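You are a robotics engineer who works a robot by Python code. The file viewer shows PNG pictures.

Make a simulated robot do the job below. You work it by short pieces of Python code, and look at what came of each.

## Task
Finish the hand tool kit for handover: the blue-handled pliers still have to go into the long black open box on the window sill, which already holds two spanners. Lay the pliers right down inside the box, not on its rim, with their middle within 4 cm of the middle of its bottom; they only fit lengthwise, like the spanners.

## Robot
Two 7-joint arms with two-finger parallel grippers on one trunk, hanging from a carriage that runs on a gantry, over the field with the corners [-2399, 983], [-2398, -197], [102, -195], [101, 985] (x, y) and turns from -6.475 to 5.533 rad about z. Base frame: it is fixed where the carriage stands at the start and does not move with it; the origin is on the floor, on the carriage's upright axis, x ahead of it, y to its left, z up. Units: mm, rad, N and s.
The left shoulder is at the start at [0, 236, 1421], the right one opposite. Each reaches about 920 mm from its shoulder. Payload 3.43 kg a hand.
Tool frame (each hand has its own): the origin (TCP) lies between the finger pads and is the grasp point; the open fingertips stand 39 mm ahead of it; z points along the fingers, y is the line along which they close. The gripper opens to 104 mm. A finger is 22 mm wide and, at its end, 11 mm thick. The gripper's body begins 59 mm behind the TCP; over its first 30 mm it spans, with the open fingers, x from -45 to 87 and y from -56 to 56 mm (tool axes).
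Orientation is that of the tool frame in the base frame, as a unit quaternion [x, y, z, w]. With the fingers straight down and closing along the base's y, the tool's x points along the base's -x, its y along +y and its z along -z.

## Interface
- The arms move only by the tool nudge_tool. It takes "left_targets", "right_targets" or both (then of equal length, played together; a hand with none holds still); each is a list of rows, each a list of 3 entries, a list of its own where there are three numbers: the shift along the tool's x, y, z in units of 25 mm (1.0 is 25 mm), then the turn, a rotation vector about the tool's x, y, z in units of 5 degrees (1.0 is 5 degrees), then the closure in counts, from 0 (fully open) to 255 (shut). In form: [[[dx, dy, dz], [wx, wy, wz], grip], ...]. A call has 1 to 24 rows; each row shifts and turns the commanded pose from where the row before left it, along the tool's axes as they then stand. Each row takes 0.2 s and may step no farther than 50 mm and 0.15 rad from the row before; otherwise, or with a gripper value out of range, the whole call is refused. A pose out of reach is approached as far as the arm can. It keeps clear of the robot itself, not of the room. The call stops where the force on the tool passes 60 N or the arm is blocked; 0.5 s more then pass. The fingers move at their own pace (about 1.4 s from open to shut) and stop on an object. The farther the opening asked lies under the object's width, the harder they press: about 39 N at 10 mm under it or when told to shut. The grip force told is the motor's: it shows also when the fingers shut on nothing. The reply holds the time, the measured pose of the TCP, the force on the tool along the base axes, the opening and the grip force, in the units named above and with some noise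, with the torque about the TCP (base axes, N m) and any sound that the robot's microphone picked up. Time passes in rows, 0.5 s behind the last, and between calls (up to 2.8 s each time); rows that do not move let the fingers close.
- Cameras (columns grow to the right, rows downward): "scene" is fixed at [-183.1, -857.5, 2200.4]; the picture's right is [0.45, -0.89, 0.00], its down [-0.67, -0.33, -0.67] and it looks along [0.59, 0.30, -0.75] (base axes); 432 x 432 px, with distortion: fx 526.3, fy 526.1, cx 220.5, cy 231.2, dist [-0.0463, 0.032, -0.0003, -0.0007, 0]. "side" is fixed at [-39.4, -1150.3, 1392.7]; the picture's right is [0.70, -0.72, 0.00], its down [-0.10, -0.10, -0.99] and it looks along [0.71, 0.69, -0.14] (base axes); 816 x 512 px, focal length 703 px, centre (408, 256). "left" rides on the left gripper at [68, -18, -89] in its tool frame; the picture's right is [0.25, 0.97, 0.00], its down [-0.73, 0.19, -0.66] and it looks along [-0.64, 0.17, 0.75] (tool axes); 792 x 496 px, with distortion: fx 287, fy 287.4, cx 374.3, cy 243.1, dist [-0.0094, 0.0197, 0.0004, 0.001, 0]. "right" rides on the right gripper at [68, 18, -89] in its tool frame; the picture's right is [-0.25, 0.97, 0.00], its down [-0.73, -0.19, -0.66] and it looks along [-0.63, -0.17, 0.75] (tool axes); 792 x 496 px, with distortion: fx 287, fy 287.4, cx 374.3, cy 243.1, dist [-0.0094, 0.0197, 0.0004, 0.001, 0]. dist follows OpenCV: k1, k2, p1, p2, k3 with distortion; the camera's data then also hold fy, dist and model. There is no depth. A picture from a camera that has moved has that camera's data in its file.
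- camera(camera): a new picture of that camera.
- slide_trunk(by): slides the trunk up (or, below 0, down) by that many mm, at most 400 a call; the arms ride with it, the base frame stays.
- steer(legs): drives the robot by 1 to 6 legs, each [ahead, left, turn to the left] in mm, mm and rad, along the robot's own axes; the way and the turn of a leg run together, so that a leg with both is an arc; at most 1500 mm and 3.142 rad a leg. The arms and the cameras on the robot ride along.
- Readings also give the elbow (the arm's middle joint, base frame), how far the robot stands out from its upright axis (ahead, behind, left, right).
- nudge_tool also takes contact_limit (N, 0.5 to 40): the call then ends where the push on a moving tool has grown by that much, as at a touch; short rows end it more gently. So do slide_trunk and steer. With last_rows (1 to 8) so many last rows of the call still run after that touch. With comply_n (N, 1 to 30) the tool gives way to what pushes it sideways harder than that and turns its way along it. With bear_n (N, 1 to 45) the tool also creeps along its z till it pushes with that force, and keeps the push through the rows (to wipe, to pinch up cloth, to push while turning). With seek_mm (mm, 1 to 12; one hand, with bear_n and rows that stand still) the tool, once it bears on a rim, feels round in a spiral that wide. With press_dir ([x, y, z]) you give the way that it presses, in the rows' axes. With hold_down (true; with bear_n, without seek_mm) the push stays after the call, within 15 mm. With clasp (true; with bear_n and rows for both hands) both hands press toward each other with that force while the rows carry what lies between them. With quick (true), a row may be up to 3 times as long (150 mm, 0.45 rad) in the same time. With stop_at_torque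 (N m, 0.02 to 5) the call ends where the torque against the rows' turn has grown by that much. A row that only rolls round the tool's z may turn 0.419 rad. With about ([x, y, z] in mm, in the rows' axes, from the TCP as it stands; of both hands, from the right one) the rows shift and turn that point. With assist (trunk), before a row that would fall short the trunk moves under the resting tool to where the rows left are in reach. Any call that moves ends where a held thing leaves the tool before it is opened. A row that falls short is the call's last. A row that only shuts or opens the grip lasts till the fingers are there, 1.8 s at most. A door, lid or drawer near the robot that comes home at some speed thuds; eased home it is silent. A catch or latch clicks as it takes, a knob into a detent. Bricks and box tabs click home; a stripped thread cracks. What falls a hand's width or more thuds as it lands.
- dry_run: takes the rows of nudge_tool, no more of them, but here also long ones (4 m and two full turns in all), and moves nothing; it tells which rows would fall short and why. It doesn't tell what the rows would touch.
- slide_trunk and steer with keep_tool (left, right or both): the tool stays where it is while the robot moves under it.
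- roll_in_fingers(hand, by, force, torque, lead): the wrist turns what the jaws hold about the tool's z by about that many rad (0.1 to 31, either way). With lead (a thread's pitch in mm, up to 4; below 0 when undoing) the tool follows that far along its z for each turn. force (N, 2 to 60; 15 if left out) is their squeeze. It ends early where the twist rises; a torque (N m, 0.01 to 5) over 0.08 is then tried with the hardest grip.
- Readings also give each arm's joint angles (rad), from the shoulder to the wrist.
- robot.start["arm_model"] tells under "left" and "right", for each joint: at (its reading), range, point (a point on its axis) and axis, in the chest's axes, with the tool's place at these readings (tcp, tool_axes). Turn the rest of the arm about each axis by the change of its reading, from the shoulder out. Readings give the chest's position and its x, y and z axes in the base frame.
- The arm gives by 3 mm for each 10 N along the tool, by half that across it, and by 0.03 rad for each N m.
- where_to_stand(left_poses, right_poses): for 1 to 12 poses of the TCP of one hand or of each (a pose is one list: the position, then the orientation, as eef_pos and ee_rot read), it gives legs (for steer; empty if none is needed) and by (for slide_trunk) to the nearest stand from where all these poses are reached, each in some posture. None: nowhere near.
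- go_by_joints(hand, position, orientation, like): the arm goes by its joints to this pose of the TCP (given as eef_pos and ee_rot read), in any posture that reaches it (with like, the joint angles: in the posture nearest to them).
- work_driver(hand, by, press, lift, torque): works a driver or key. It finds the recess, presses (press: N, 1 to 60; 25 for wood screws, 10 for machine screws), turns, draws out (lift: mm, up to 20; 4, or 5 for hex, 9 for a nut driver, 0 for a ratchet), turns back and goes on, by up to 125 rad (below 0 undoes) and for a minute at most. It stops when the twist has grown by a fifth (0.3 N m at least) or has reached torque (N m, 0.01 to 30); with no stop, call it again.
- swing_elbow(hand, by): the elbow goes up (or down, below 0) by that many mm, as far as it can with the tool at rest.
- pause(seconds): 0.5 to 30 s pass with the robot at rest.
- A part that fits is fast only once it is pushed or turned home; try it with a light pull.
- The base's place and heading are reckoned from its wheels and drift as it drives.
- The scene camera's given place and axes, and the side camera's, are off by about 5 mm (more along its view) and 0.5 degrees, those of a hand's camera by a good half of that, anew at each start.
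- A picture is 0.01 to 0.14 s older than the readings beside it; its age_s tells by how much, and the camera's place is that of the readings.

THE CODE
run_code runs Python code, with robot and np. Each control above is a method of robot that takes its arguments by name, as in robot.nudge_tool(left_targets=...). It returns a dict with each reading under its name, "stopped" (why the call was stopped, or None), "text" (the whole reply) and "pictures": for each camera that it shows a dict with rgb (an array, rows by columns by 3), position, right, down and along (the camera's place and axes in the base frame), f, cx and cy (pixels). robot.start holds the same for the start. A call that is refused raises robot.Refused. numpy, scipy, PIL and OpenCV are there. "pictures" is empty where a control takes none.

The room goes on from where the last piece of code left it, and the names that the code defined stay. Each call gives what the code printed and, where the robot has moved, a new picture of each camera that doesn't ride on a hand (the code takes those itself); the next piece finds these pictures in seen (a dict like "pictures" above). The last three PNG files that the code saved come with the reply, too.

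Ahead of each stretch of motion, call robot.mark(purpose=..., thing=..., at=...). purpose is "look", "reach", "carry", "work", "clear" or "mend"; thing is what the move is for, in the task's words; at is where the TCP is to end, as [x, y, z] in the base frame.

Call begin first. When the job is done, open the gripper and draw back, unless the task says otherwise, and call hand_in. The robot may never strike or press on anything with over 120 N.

Request:
begin()

```text
The code runs in /workdir/runs/start0.
clock: 0.0
left_eef_pos: [402.0, -27.1, 999.9]
left_ee_rot: [0.0, 1.0, 0.0, 0.001]
left_ft_force: [0.4, -0.9, 0.1]
left_ft_torque: [0.04, 0.01, -0.03]
left_width: 103.8
left_gripper_force: 0.1
left_joint angles: [-0.578, -0.11, 0.733, 1.216, 0.86, -2.328, 1.438]
left_elbow: [88.9, 174.1, 1152.5]
right_eef_pos: [279.8, -431.0, 1149.7]
right_ee_rot: [0.001, 1.0, 0.0, 0.001]
right_ft_force: [-0.5, -1.3, 0.3]
right_ft_torque: [-0.01, -0.01, -0.01]
right_width: 103.8
right_gripper_force: 0.0
right_joint angles: [0.609, -0.974, 1.593, 1.442, 1.848, 2.861, 1.237]
right_elbow: [-7.7, -230.5, 1221.0]
trunk travel left (down, up): [-434.0, 206.0]
robot x, y, heading: [1.5, -0.4, 0.001]
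stands out: [455.0, 199.0, 334.0, 497.0]
chest position: [-0.9, 0.3, 1422.0]
chest axes: [[1.0, 0.0, 0.0], [0.0, 1.0, 0.0], [0.0, 0.0, 1.0]]
at 0 s; pictures: scene, side
```

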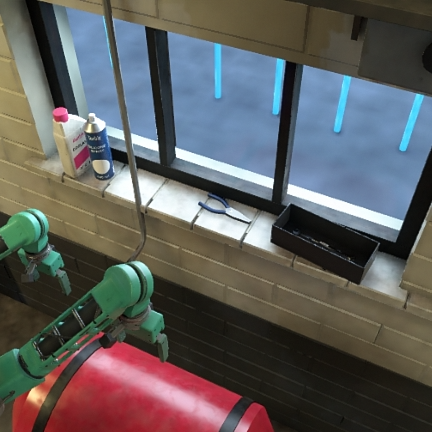

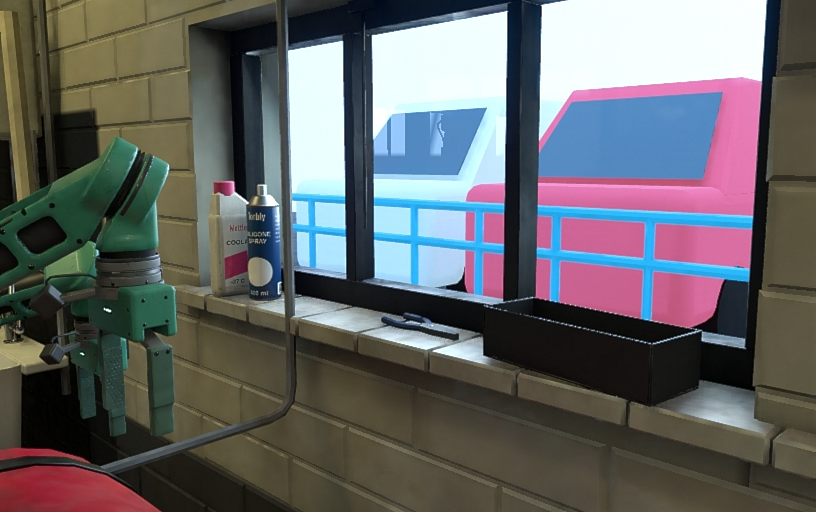

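```python
from PIL import Image
import cv2
print(robot.start.keys())
print(robot.start['arm_model'])
P={}
for c in ['scene','side','left','right']:
    r=robot.camera(camera=c)
    P[c]=r['pictures'][c]
    print(c,{k:v for k,v in P[c].items() if k!='rgb'})
def crop(p,box,s,name):
    im=Image.fromarray(p['rgb']).crop(box)
    im=im.resize((im.width*s,im.height*s),Image.BICUBIC); im.save(name)
crop(P['scene'],(180,170,400,310),5,'a.png')
crop(P['side'],(360,270,720,430),4,'b.png')
Image.fromarray(P['right']['rgb']).save('c.png')
```

```text
dict_keys(['stopped', 'text', 'clock', 'left_eef_pos', 'left_ee_rot', 'left_ft_force', 'left_ft_torque', 'left_width', 'left_gripper_force', 'left_joint angles', 'left_elbow', 'right_eef_pos', 'right_ee_rot', 'right_ft_force', 'right_ft_torque', 'right_width', 'right_gripper_force', 'right_joint angles', 'right_elbow', 'trunk travel left (down, up)', 'robot x, y, heading', 'stands out', 'chest position', 'chest axes', 'pictures', 'arm_model'])
{'left': {'at': [-0.5784, -0.10996, 0.73304, 1.21597, 0.85975, -2.32809, 1.43798], 'range': [[-1.8675, 1.8675], [-1.15192, 2.16421], [-0.45379, 1.65806], [0.03491, 2.56563], [-2.86234, 2.86234], [-2.86234, 2.86234], [-3.00197, 3.00197]], 'point': [[0.0, 235.9, 102.8], [0.0, 235.9, 0.0], [-14.9, 245.6, -160.7], [89.7, 177.4, -270.1], [195.3, 108.4, -274.4], [402.1, -26.6, -206.5], [402.1, -26.6, -276.5]], 'axis': [[0.0, 0.0, 1.0], [-0.5466, -0.8374, 0.0], [-0.5466, -0.8374, 0.0], [-0.5466, -0.8374, 0.0], [-0.8074, 0.5271, -0.265], [-0.8584, -0.1145, 0.5001], [-0.0001, 0.0, 1.0]], 'slides': [False, False, False, False, False, False, False], 'tcp': [402.1, -26.6, -421.0], 'tool_axes': [[-1.0, 0.0002, -0.0001], [0.0002, 1.0, 0.0], [0.0001, 0.0, -1.0]]}, 'right': {'at': [0.60982, -0.97442, 1.59383,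 1.44147, 1.84761, 2.86007, 1.23779], 'range': [[-1.8675, 1.8675], [-1.15192, 2.16421], [-0.45379, 1.65806], [0.03491, 2.56563], [-2.86234, 2.86234], [-2.86234, 2.86234], [-3.00197, 3.00197]], 'point': [[0.0, -235.9, 102.8], [0.0, -235.9, 0.0], [-109.7, -159.3, -90.8], [-7.7, -230.6, -200.7], [94.0, -301.6, -177.0], [279.2, -431.0, -56.5], [279.3, -431.0, -126.5]], 'axis': [[0.0, 0.0, -1.0], [-0.5727, -0.8198, 0.0], [-0.5727, -0.8198, 0.0], [-0.5727, -0.8198, 0.0], [0.7232, -0.5053, 0.4708], [0.8187, -0.2833, -0.4994], [0.0009, 0.0001, -1.0]], 'slides': [False, False, False, False, False, False, False], 'tcp': [279.4, -430.9, -271.0], 'tool_axes': [[-1.0, 0.0004, -0.0009], [0.0004, 1.0, 0.0001], [0.0009, 0.0001, -1.0]]}}
scene {'position': array([-183.1, -857.5, 2200.4]), 'right': array([ 0.4489, -0.8936,  0.    ]), 'down': array([-0.6667, -0.3349, -0.6659]), 'along': array([ 0.595 ,  0.2989, -0.7461]), 'f': 526.3, 'cx': 220.5, 'cy': 231.2, 'fy': 526.1, 'dist': array([-0.0463,  0.032 , -0.0003, -0.0007,  0.    ]), 'model': 'radial', 'age_s': 0.05}
side {'position': array([  -39.4, -1150.3,  1392.7]), 'right': array([ 0.6953, -0.7187,  0.    ]), 'down': array([-0.0981, -0.095 , -0.9906]), 'along': array([ 0.7119,  0.6888, -0.1366]), 'f': 703.4, 'cx': 408.0, 'cy': 256.0, 'age_s': 0.057}
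left {'position': array([ 333.8,  -44.4, 1088.5]), 'right': array([-2.533e-01,  9.673e-01,  8.000e-04]), 'down': array([0.7293, 0.1904, 0.6571]), 'along': array([ 0.6355,  0.167 , -0.7538]), 'f': 287.0, 'cx': 374.3, 'cy': 243.1, 'fy': 287.4, 'dist': array([-0.0094,  0.0197,  0.0004,  0.001 ,  0.    ]), 'model': 'radial', 'age_s': 0.038}
right {'position': array([ 211.4, -413.4, 1238.6]), 'right': array([ 0.2537,  0.9673, -0.0013]), 'down': array([ 0.7292, -0.1904,  0.6573]), 'along': array([ 0.6356, -0.1678, -0.7536]), 'f': 287.0, 'cx': 374.3, 'cy': 243.1, 'fy': 287.4, 'dist': array([-0.0094,  0.0197,  0.0004,  0.001 ,  0.    ]), 'model': 'radial', 'age_s': 0.047}
at 0 s; pictures: a.png, b.png, c.png
```

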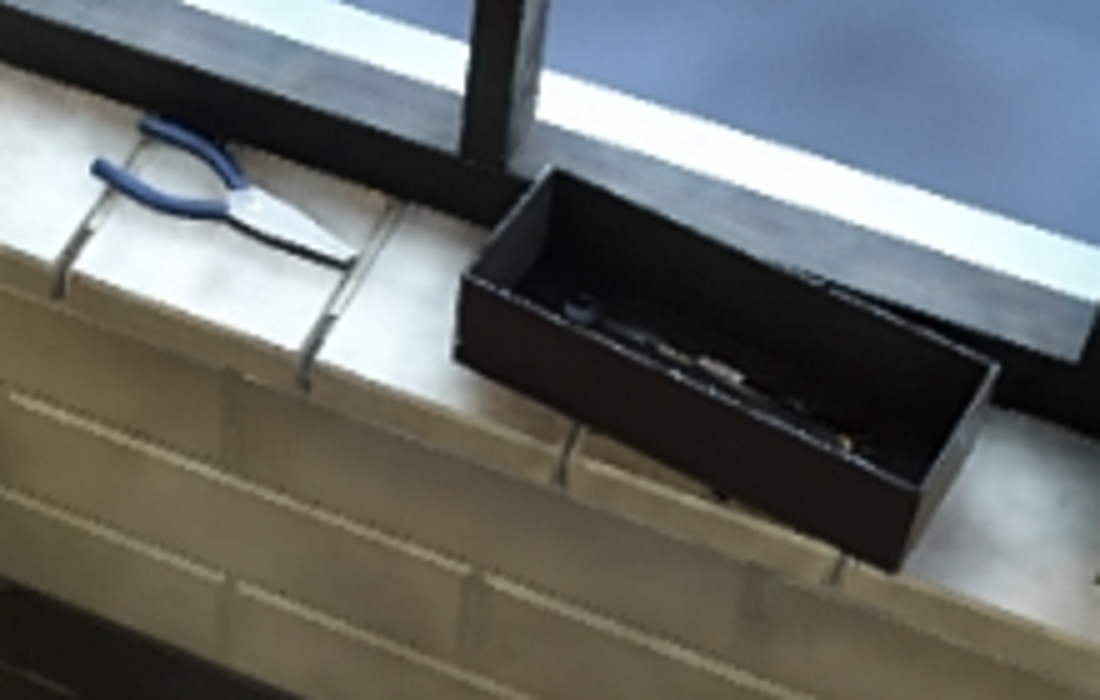

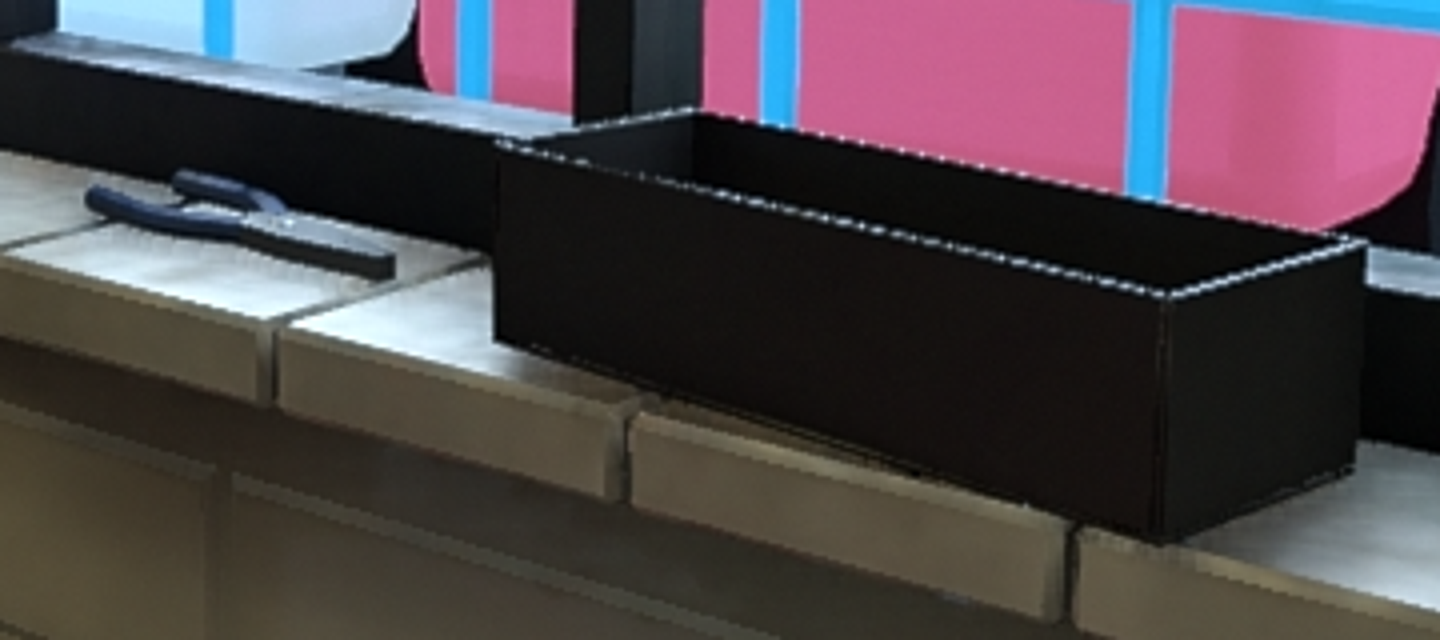

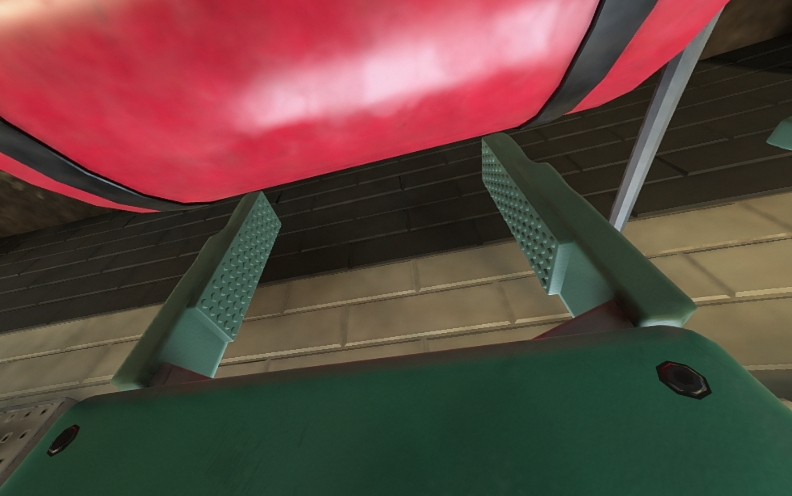

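```python
def ray(p,uv):
    K=np.array([[p['f'],0,p['cx']],[0,p.get('fy',p['f']),p['cy']],[0,0,1.]])
    d=np.array(p.get('dist',np.zeros(5)),float)
    n=cv2.undistortPoints(np.array([[uv]],float),K,d)[0,0]
    v=n[0]*np.array(p['right'])+n[1]*np.array(p['down'])+np.array(p['along'])
    return np.array(p['position'],float),v/np.linalg.norm(v)
def proj(p,X):
    K=np.array([[p['f'],0,p['cx']],[0,p.get('fy',p['f']),p['cy']],[0,0,1.]])
    d=np.array(p.get('dist',np.zeros(5)),float)
    R=np.array([p['right'],p['down'],p['along']])
    Xc=(np.atleast_2d(X)-p['position'])@R.T
    return cv2.projectPoints(Xc.astype(float),np.zeros(3),np.zeros(3),K,d)[0][:,0]
def tri(*obs):
    A=np.zeros((3,3));b=np.zeros(3);rs=[ray(p,uv) for p,uv in obs]
    for o,v in rs:
        M=np.eye(3)-np.outer(v,v);A+=M;b+=M@o
    X=np.linalg.solve(A,b)
    return X,[np.linalg.norm(np.cross(X-o,v)) for o,v in rs]
def onz(p,uv,z):
    o,v=ray(p,uv);return o+v*(z-o[2])/v[2]
A=lambda u,v:(180+u/5-.5,170+v/5-.5)
B=lambda u,v:(360+u/4-.5,270+v/4-.5)
pts={'rimNL':((465,276),(499,143)),'rimFL':((555,168),(692,109)),'rimFR':((998,366),(1365,243)),'rimNR':((918,490),(1165,297)),
'botNL':((457,356),(496,340)),'botNR':((897,572),(1160,544)),'tip':((355,258),(393,257)),'hN':((97,165),(88,193)),'hF':((141,122),(176,178)),'pivot':((238,202),(265,218)),
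'joint1':((325,320),(272,322)),'joint1b':((400,205),(483,260)),'joint2':((575,440),(635,402))}
np.set_printoptions(precision=1,suppress=True)
T={}
for k,(a,b) in pts.items():
    X,e=tri((P['scene'],A(*a)),(P['side'],B(*b)));T[k]=X;print(k,X,np.round(e,1))
Image.fromarray(P['left']['rgb']).save('c.png')
crop(P['scene'],(0,0,432,432),3,'a.png')
crop(P['side'],(0,0,816,512),2,'b.png')
```

```text
rimNL [ 705.5 -567.5 1193.5] [5.1 5.1]
rimFL [ 800.6 -580.7 1193.5] [5.6 5.6]
rimFR [ 769.7 -834.5 1193.1] [5.8 5.8]
rimNR [ 673.9 -819.8 1192.8] [4.8 4.8]
botNL [ 709.9 -565.5 1123.4] [4. 4.]
botNR [ 676.2 -821.7 1123.4] [3.8 3.8]
tip [ 743.2 -489.9 1133.3] [4.8 4.8]
hN [ 743.8 -326.5 1131.8] [4. 4.]
hF [ 787.4 -333.2 1131.8] [5. 5.]
pivot [ 754.3 -413.4 1133.1] [6. 6.]
joint1 [ 695.2 -485.  1120.5] [4.8 4.8]
joint1b [ 799.1 -491.  1122.9] [2.7 2.7]
joint2 [ 682.5 -643.7 1124.3] [3.3 3.3]
at 0 s; pictures: c.png, a.png, b.png
```

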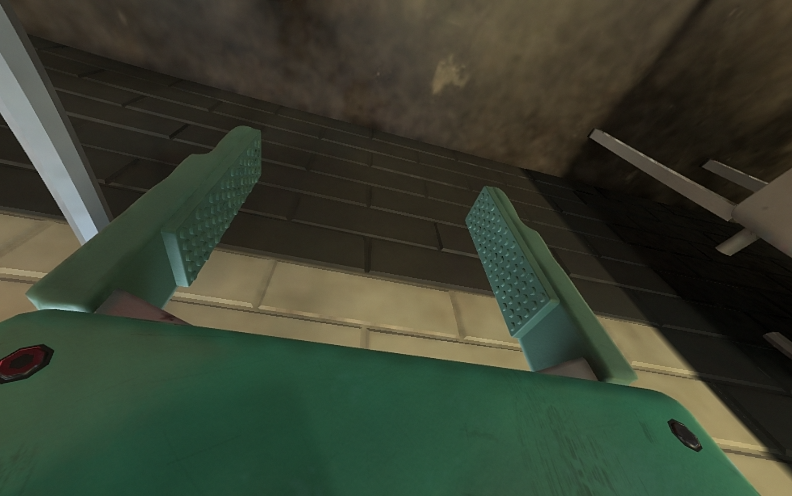

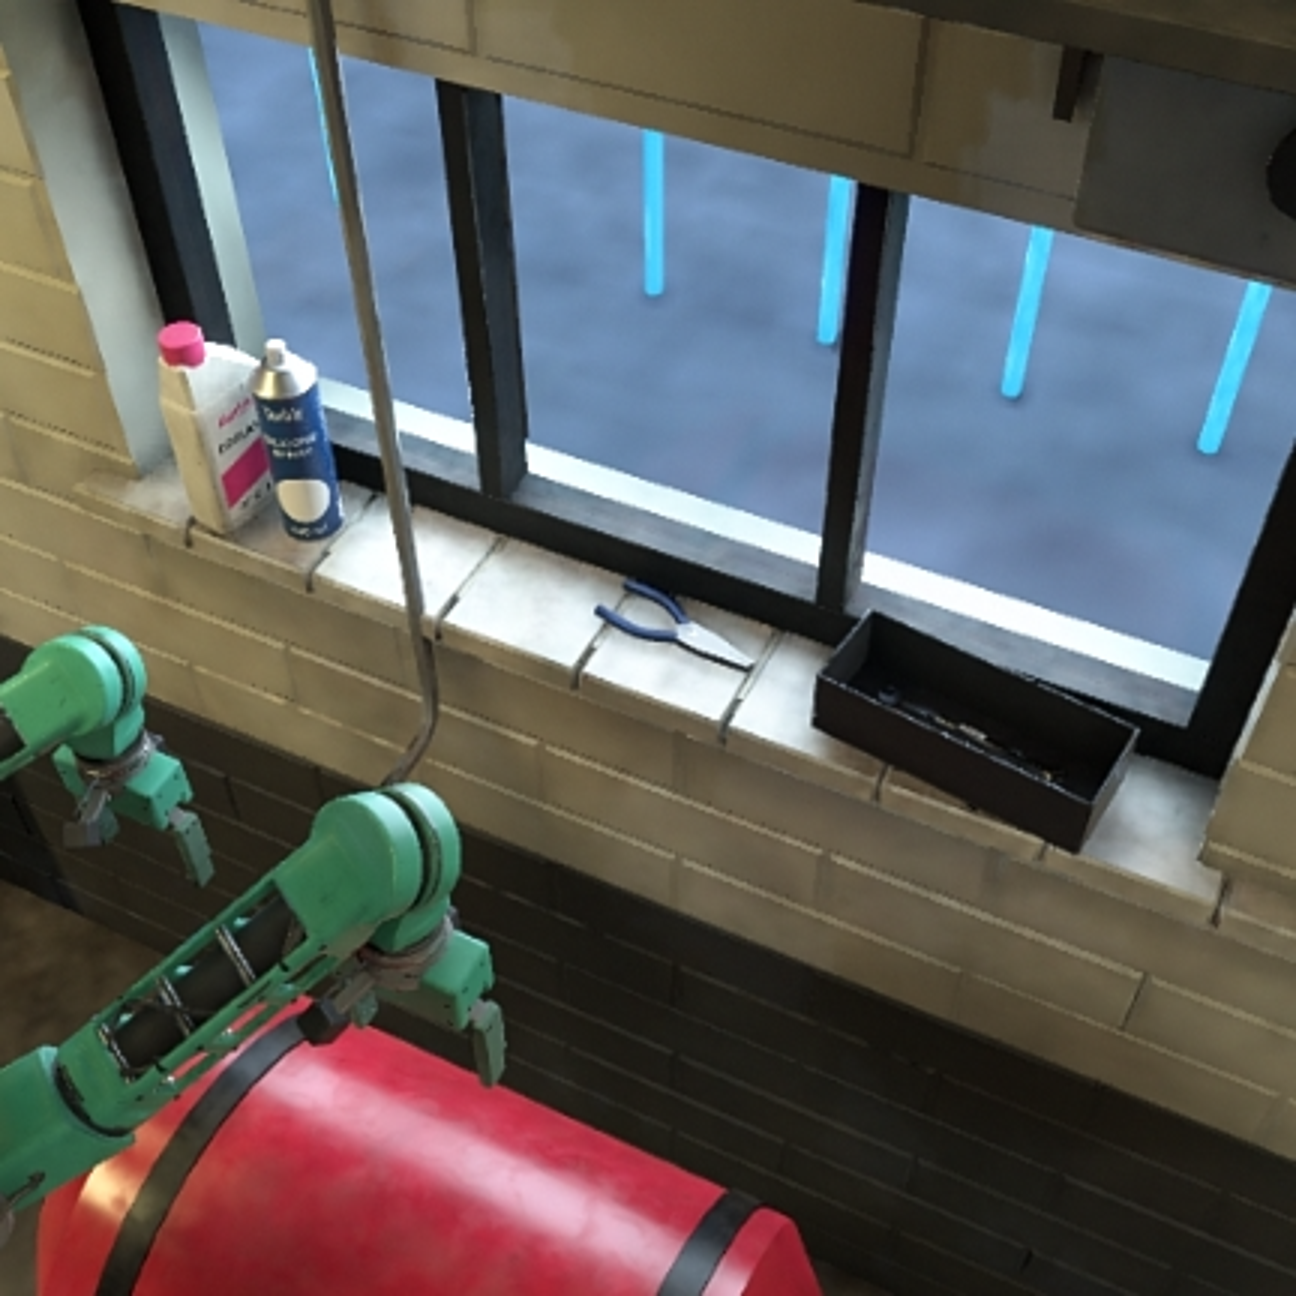

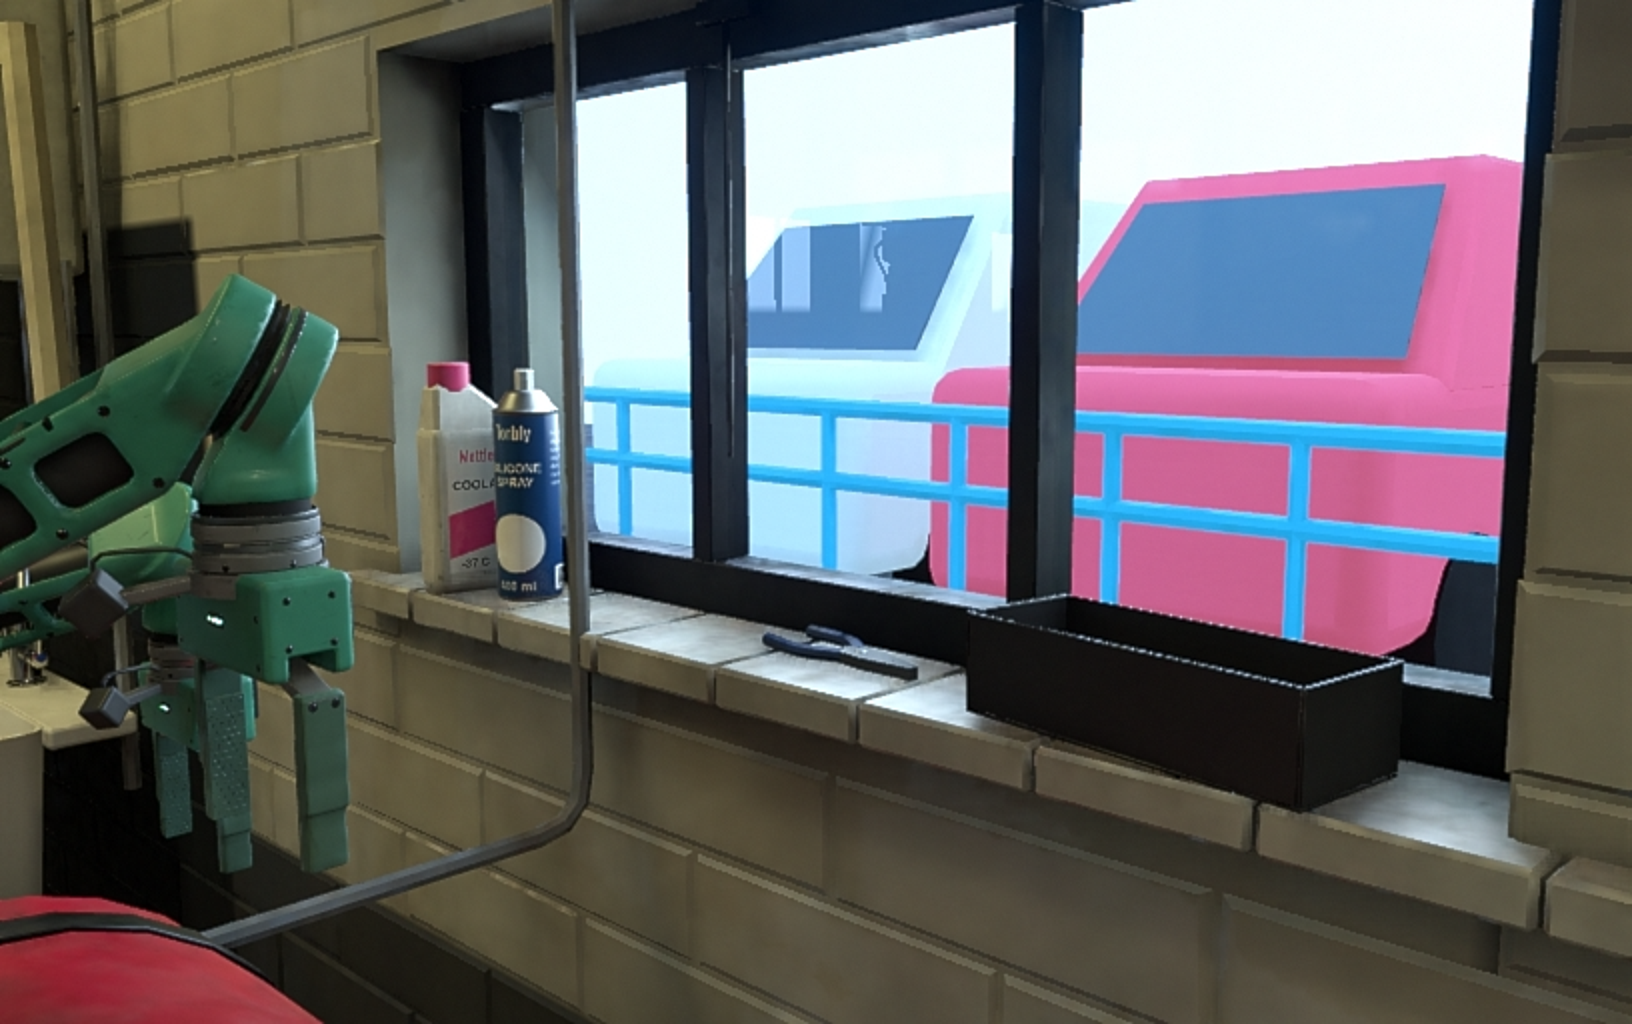

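```python
A3=lambda u,v:(u/3-.5,v/3-.5)
B2=lambda u,v:(u/2-.5,v/2-.5)
pts={'mull1 base front right':((500,497),(712,560)),'mull1 base front left':((481,492),(694,557)),'mull1 back':((527,472),(748,555)),
'frame right inner corner':((1188,725),(1492,697)),'frame right sill':((1220,778),(1506,775)),'wall right corner sill':((1203,858),(1510,838)),'pipe bend':((430,735),(575,820)),'spray top':((275,343),(524,370)),'cap':((182,330),(448,364)),
'sill end':((1222,878),(1548,856)),'joint3':((1045,845),(1255,803))}
for k,(a,b) in pts.items():
    X,e=tri((P['scene'],A3(*a)),(P['side'],B2(*b)));T[k]=X;print(k,X,np.round(e,1))
def onx(p,uv,x):
    o,v=ray(p,uv);return o+v*(x-o[0])/v[0]
for uv in [(1008,590),(1036,590),(1015,20),(1043,20),(690,70),(490,105)]:
    print(uv,onx(P['side'],B2(*uv),810))
print(onx(P['side'],B2(380,50),715))
for uv in [(440,78),(860,183),(1080,228),(1296,285),(1100,55),(1060,115)]:
    print(uv,onx(P['scene'],A3(*uv),715))
crop(P['side'],(0,120,240,450),4,'b.png')
crop(P['scene'],(80,250,200,380),8,'a.png')
```

```text
mull1 base front right [ 808.  -186.2 1170. ] [7.1 7.1]
mull1 base front left [ 804.5 -165.9 1171.1] [6.5 6.5]
mull1 back [ 850.9 -190.9 1170.5] [5.8 5.8]
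frame right inner corner [ 815.3 -870.6 1169.9] [5.4 5.4]
frame right sill [ 789.2 -900.9 1138.7] [6.5 6.5]
wall right corner sill [ 718.2 -917.6 1122.8] [3.1 3.1]
pipe bend [ 659.2 -170.3  955.4] [6.9 6.9]
spray top [ 733.8   -4.5 1342.5] [5.6 5.6]
cap [ 704.9   80.1 1347.6] [3.9 3.9]
sill end [ 706.7 -938.3 1121.6] [4.4 4.4]
joint3 [ 674.2 -794.9 1122. ] [5.2 5.2]
(1008, 590) [ 810.  -528.8 1190.3]
(1036, 590) [ 810.  -554.3 1193.8]
(1015, 20) [ 810.  -525.5 1604.6]
(1043, 20) [ 810.  -549.7 1601.1]
(690, 70) [ 810.  -171.5 1611.7]
(490, 105) [ 810.   146.3 1613.9]
[ 715.   197.  1663.2]
(440, 78) [ 715.  -226.4 1652.7]
(860, 183) [ 715.  -551.5 1653.6]
(1080, 228) [ 715.  -699.2 1661.6]
(1296, 285) [ 715.  -834.  1661.1]
(1100, 55) [ 715.  -689.2 1772.4]
(1060, 115) [ 715.  -673.  1731.2]
at 0 s; pictures: b.png, a.png
```

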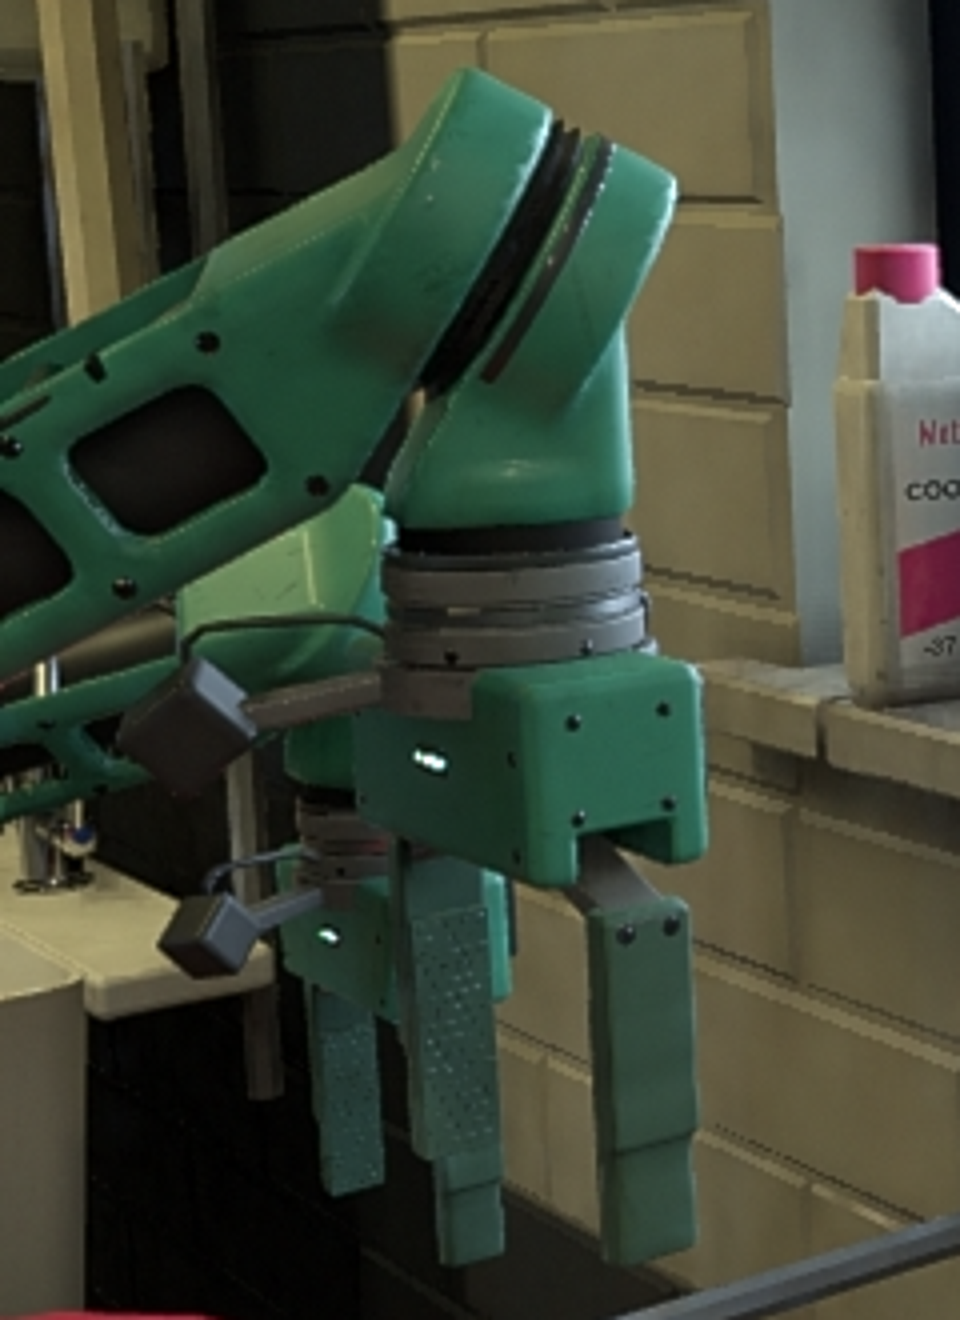

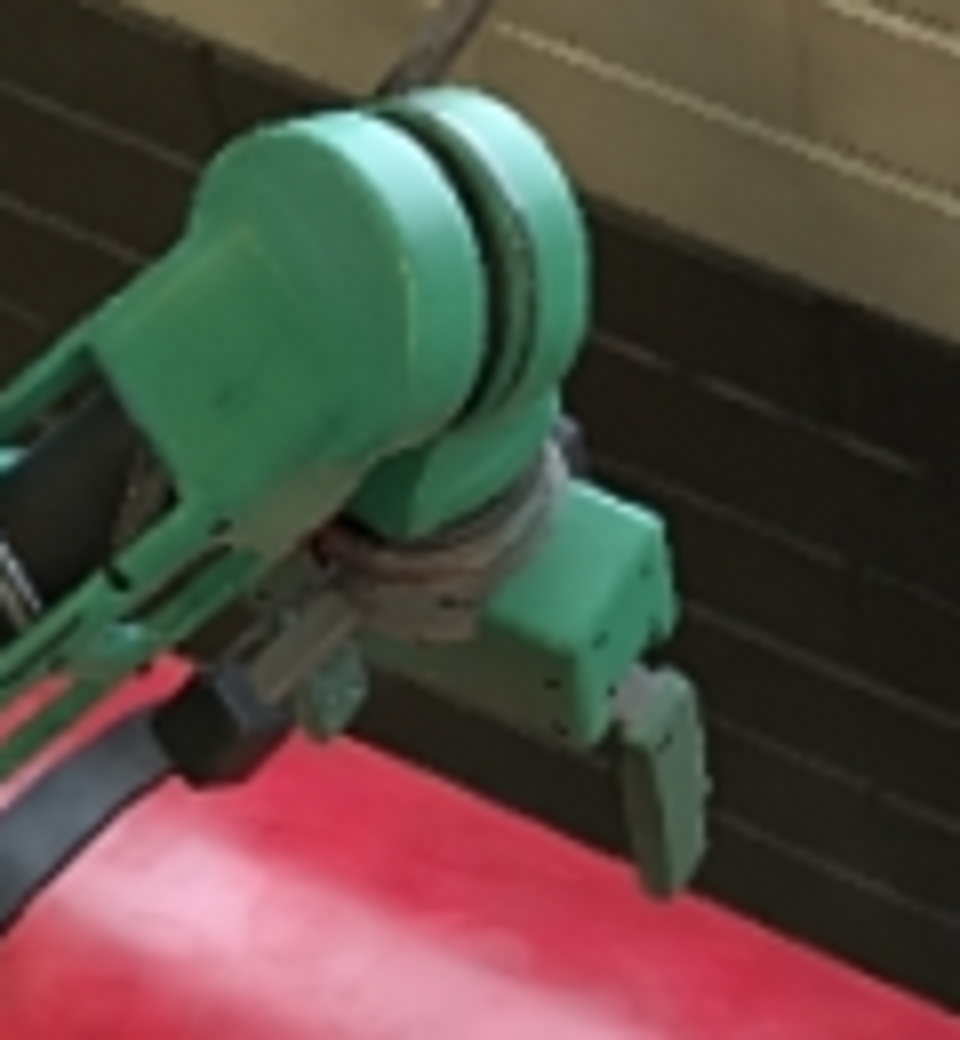

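```python
from scipy.spatial.transform import Rotation as Rot, Slerp
from scipy.optimize import least_squares
def Rdown(xang):
    x=np.array([np.cos(xang),np.sin(xang),0]);z=np.array([0,0,-1.]);return np.column_stack([x,np.cross(z,x),z])
boxc=np.mean([T[k] for k in ['rimNL','rimFL','rimFR','rimNR']],0)
bd=(T['rimNL']+T['rimFL']-T['rimNR']-T['rimFR'])/2
pd_=(T['hN']+T['hF'])/2-T['tip']
print(boxc,np.degrees(np.arctan2(bd[1],bd[0])),np.linalg.norm(bd),np.degrees(np.arctan2(pd_[1],pd_[0])),np.linalg.norm(pd_))
for s in (0,np.pi):
    q=Rot.from_matrix(Rdown(np.radians(82.5)+s)).as_quat().tolist()
    poses=[[754,-412,1165]+q,[745,-412,1270]+q,[737,-700,1270]+q,[737,-700,1170]+q]
    print(robot.where_to_stand(right_poses=poses)['text'])
M=robot.start['arm_model']['right']
def fk(q,M=M):
    R=np.eye(3);t=np.zeros(3);pts=[]
    for i in range(7):
        p=np.array(M['point'][i]);a=np.array(M['axis'][i]);a=a/np.linalg.norm(a)
        pts.append(R@p+t)
        Ri=Rot.from_rotvec(a*(q[i]-M['at'][i])).as_matrix()
        t=t+R@(p-Ri@p);R=R@Ri
    return R@np.array(M['tcp'])+t,R@np.array(M['tool_axes']).T,pts
lo,hi=np.array(M['range']).T
def ik(pos,R,q0,base):
    Rb=Rot.from_euler('z',base[2]).as_matrix();c=np.array([base[0],base[1],base[3]])
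    p=Rb.T@(np.array(pos)-c);Rc=Rb.T@R
    def f(q):
        a,b,_=fk(q);return np.r_[a-p,200*Rot.from_matrix(b@Rc.T).as_rotvec(),1*(q-q0)]
    s=least_squares(f,np.clip(q0,lo+1e-4,hi-1e-4),bounds=(lo,hi))
    return s.x,np.linalg.norm(s.fun[:6]),Rb@fk(s.x)[2][3]+c
np.set_printoptions(precision=2,suppress=True)
for base in [(90,-170,0.4,1422),(90,-180,0.5,1422)]:
  for s in (0,-np.pi):
    q=np.array(M['at']);print(base,s)
    Rb=Rot.from_euler('z',base[2]).as_matrix()
    p0=Rb@fk(q)[0]+np.array([base[0],base[1],base[3]]);a0=np.pi+base[2]
    a1=np.radians(82.5)-s
    for tgt,aa in [([745,-412,1270],a1),([754,-412,1165],a1),([745,-412,1270],a1),([737,-700,1270],a1),([737,-700,1170],a1)]:
        for u in np.linspace(0,1,10)[1:]:
            q,e,el=ik(p0+(np.array(tgt)-p0)*u,Rdown(a0+(aa-a0)*u),q,base)
        p0=np.array(tgt,float);a0=aa
        print(tgt,q,round(e,1),el)
```

```text
[ 737.4 -700.7 1193.2] 82.96188566054404 254.95789498189882 82.05461284405442 161.62114164096323
legs: [[101.7, -191.9, 0.0], [0.0, 0.0, 0.524]]
by: 0.0
legs: [[101.7, -191.9, 0.0], [0.0, 0.0, 0.524]]
by: 0.0
(90, -170, 0.4, 1422) 0
[745, -412, 1270] [0.47 0.37 1.36 0.35 1.76 2.86 3.  ] 93.3 [ 393.85 -402.4  1333.67]
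[754, -412, 1165] [0.47 0.39 0.68 1.01 1.76 2.86 3.  ] 93.5 [ 402.87 -402.38 1228.32]
[745, -412, 1270] [0.47 0.37 1.36 0.35 1.76 2.86 3.  ] 93.3 [ 393.85 -402.4  1333.66]
[737, -700, 1270] [0.91 0.86 0.62 0.58 1.84 2.86 3.  ] 5.9 [ 431.81 -528.47 1340.32]
[737, -700, 1170] [ 0.91  1.03 -0.23  1.23  1.84  2.86  3.  ] 11.9 [ 426.67 -525.64 1253.69]
(90, -170, 0.4, 1422) -3.141592653589793
[745, -412, 1270] [0.44 0.4  1.41 0.24 1.91 2.8  0.42] 0.0 [ 392.97 -396.59 1346.41]
[754, -412, 1165] [0.44 0.27 1.13 0.55 2.13 2.54 0.64] 0.0 [ 390.39 -396.34 1275.74]
[745, -412, 1270] [0.44 0.4  1.41 0.23 1.91 2.79 0.43] 0.0 [ 392.64 -396.58 1347.27]
[737, -700, 1270] [0.91 0.85 0.92 0.17 2.14 2.53 0.18] 0.0 [ 419.28 -521.06 1383.13]
[737, -700, 1170] [0.91 0.67 0.83 0.35 2.28 2.33 0.33] 0.0 [ 412.03 -516.99 1320.18]
(90, -180, 0.5, 1422) 0
[745, -412, 1270] [0.58 0.25 1.52 0.3  1.77 2.86 3.  ] 92.7 [ 393.8  -402.19 1334.55]
[754, -412, 1165] [0.58 0.24 0.89 0.95 1.77 2.86 3.  ] 92.9 [ 402.83 -402.23 1229.19]
[745, -412, 1270] [0.58 0.25 1.52 0.3  1.77 2.86 3.  ] 92.7 [ 393.81 -402.19 1334.54]
[737, -700, 1270] [1.03 0.73 0.85 0.48 1.84 2.86 3.  ] 2.7 [ 434.88 -523.14 1340.35]
[737, -700, 1170] [1.03 0.83 0.06 1.17 1.84 2.86 3.  ] 2.7 [ 434.87 -523.14 1240.37]
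(90, -180, 0.5, 1422) -3.141592653589793
[745, -412, 1270] [0.55 0.28 1.54 0.23 1.87 2.84 0.38] 0.0 [ 394.52 -395.89 1342.61]
[754, -412, 1165] [0.55 0.15 1.24 0.58 2.09 2.58 0.61] 0.0 [ 392.3  -395.65 1269.36]
[745, -412, 1270] [0.55 0.28 1.55 0.23 1.88 2.83 0.39] 0.0 [ 394.18 -395.88 1343.45]
[737, -700, 1270] [1.03 0.73 1.07 0.16 2.1  2.58 0.13] 0.0 [ 424.47 -516.84 1374.87]
[737, -700, 1170] [1.03 0.55 0.97 0.35 2.25 2.37 0.28] 0.0 [ 416.62 -512.24 1311.42]
at 0 s; pictures: scene, side
```

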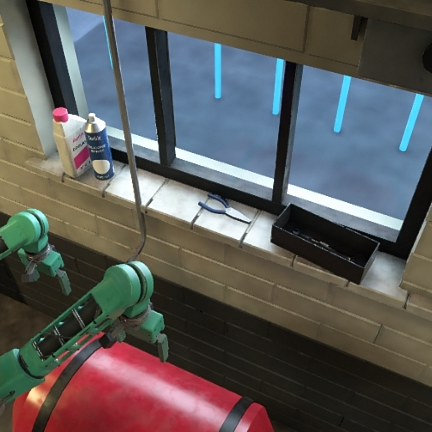

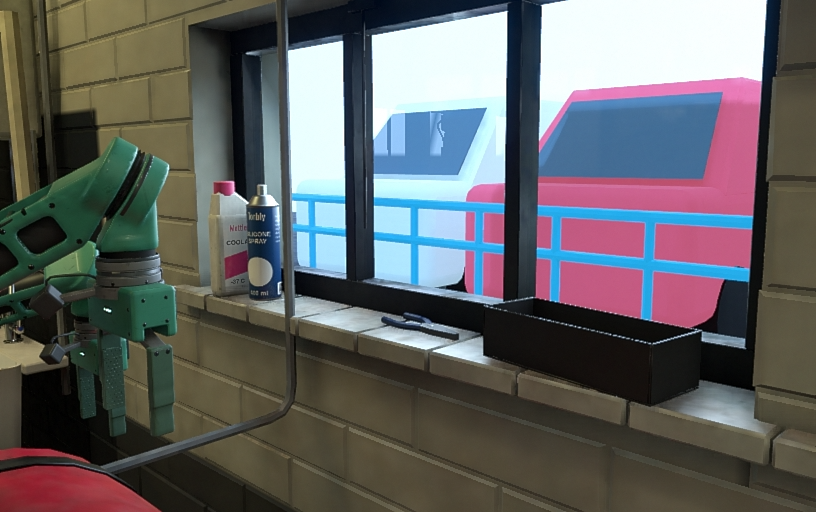

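```python
robot.mark(purpose="reach",thing="blue-handled pliers",at=[754,-412,1172])
r=robot.slide_trunk(by=100);print(r['stopped'])
r=robot.steer(legs=[[43,-197,0.5]]);print(r['text'])
```

```text
None
clock: 3.8
left_eef_pos: [454.7, -7.2, 1100.0]
left_ee_rot: [-0.251, 0.968, -0.001, 0.0]
left_ft_force: [0.0, 0.0, 0.6]
left_ft_torque: [0.0, 0.02, 0.01]
left_width: 103.8
left_gripper_force: 0.1
left_joint angles: [-0.578, -0.119, 0.757, 1.203, 0.86, -2.33, 1.438]
left_elbow: [82.7, 20.8, 1250.5]
right_eef_pos: [543.4, -421.2, 1248.9]
right_ee_rot: [-0.25, 0.968, 0.0, 0.0]
right_ft_force: [0.5, 0.6, -0.4]
right_ft_torque: [-0.03, 0.0, 0.01]
right_width: 103.8
right_gripper_force: 0.0
right_joint angles: [0.609, -0.983, 1.607, 1.436, 1.847, 2.861, 1.237]
right_elbow: [194.9, -383.7, 1320.2]
trunk travel left (down, up): [-532.0, 108.0]
robot x, y, heading: [90.8, -183.3, 0.505]
stands out: [455.0, 200.0, 334.0, 497.0]
chest position: [89.8, -179.4, 1518.4]
chest axes: [[0.8747, 0.4846, 0.0], [-0.4846, 0.8747, -0.0001], [0.0, 0.0001, 1.0]]
at 4 s; pictures: scene, side
```

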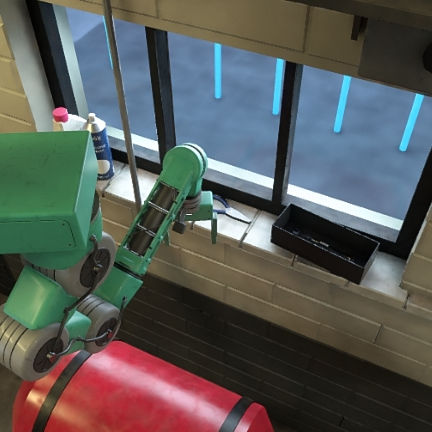

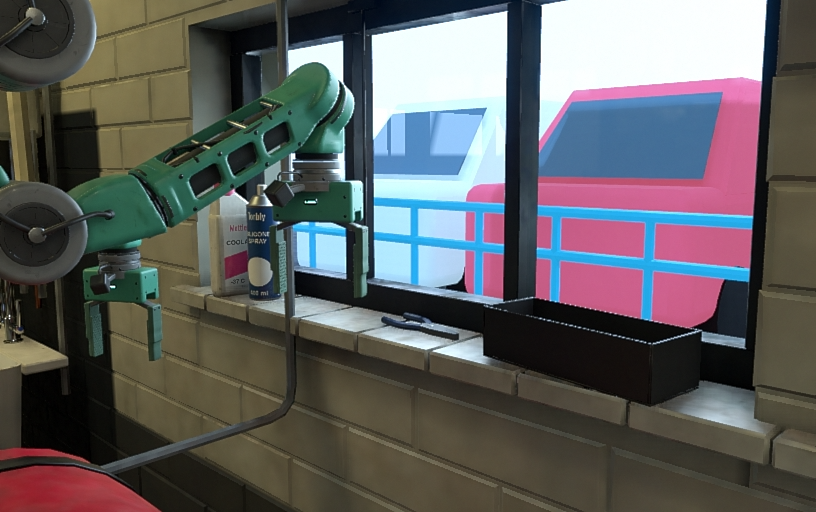

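```python
def snap(*cs):
    out={}
    for c in cs:
        r=robot.camera(camera=c);out[c]=r['pictures'][c]
    out['r']=r
    return out
S1=snap('right','side','scene');last=r
print(S1['r'].keys())
Image.fromarray(S1['right']['rgb']).resize((1584,992),Image.BICUBIC).save('c.png')
def pose(r):return np.array(r['right_eef_pos']),Rot.from_quat(r['right_ee_rot']).as_matrix()
from PIL import ImageDraw
def overlay(p,box,s,name,X,gamma=1):
    a=(255*(p['rgb']/255.)**gamma).astype(np.uint8)
    im=Image.fromarray(a).crop(box);im=im.resize((im.width*s,im.height*s),Image.BICUBIC);d=ImageDraw.Draw(im)
    if len(X):
      for i,(u,v) in enumerate(proj(p,np.array(X,float))):
        u=(u+.5-box[0])*s;v=(v+.5-box[1])*s
        d.ellipse([u-3,v-3,u+3,v+3],fill='red');d.text((u+5,v),str(i),fill='yellow')
    im.save(name)
p,R=pose(r)
loc=[[0,0,0],[11,52,39],[-11,52,39],[11,-52,39],[-11,-52,39],[11,-63,39],[-11,-63,39],[22,-56,-59],[-22,-56,-59],[22,56,-59],[0,0,-214]]
overlay(S1['side'],(240,50,480,350),4,'b.png',[p+R@np.array(l) for l in loc])
overlay(S1['scene'],(150,130,270,260),8,'a.png',[p+R@np.array(l) for l in loc])
```

```text
dict_keys(['stopped', 'text', 'taken', 'pictures'])
at 4 s; pictures: c.png, b.png, a.png
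```

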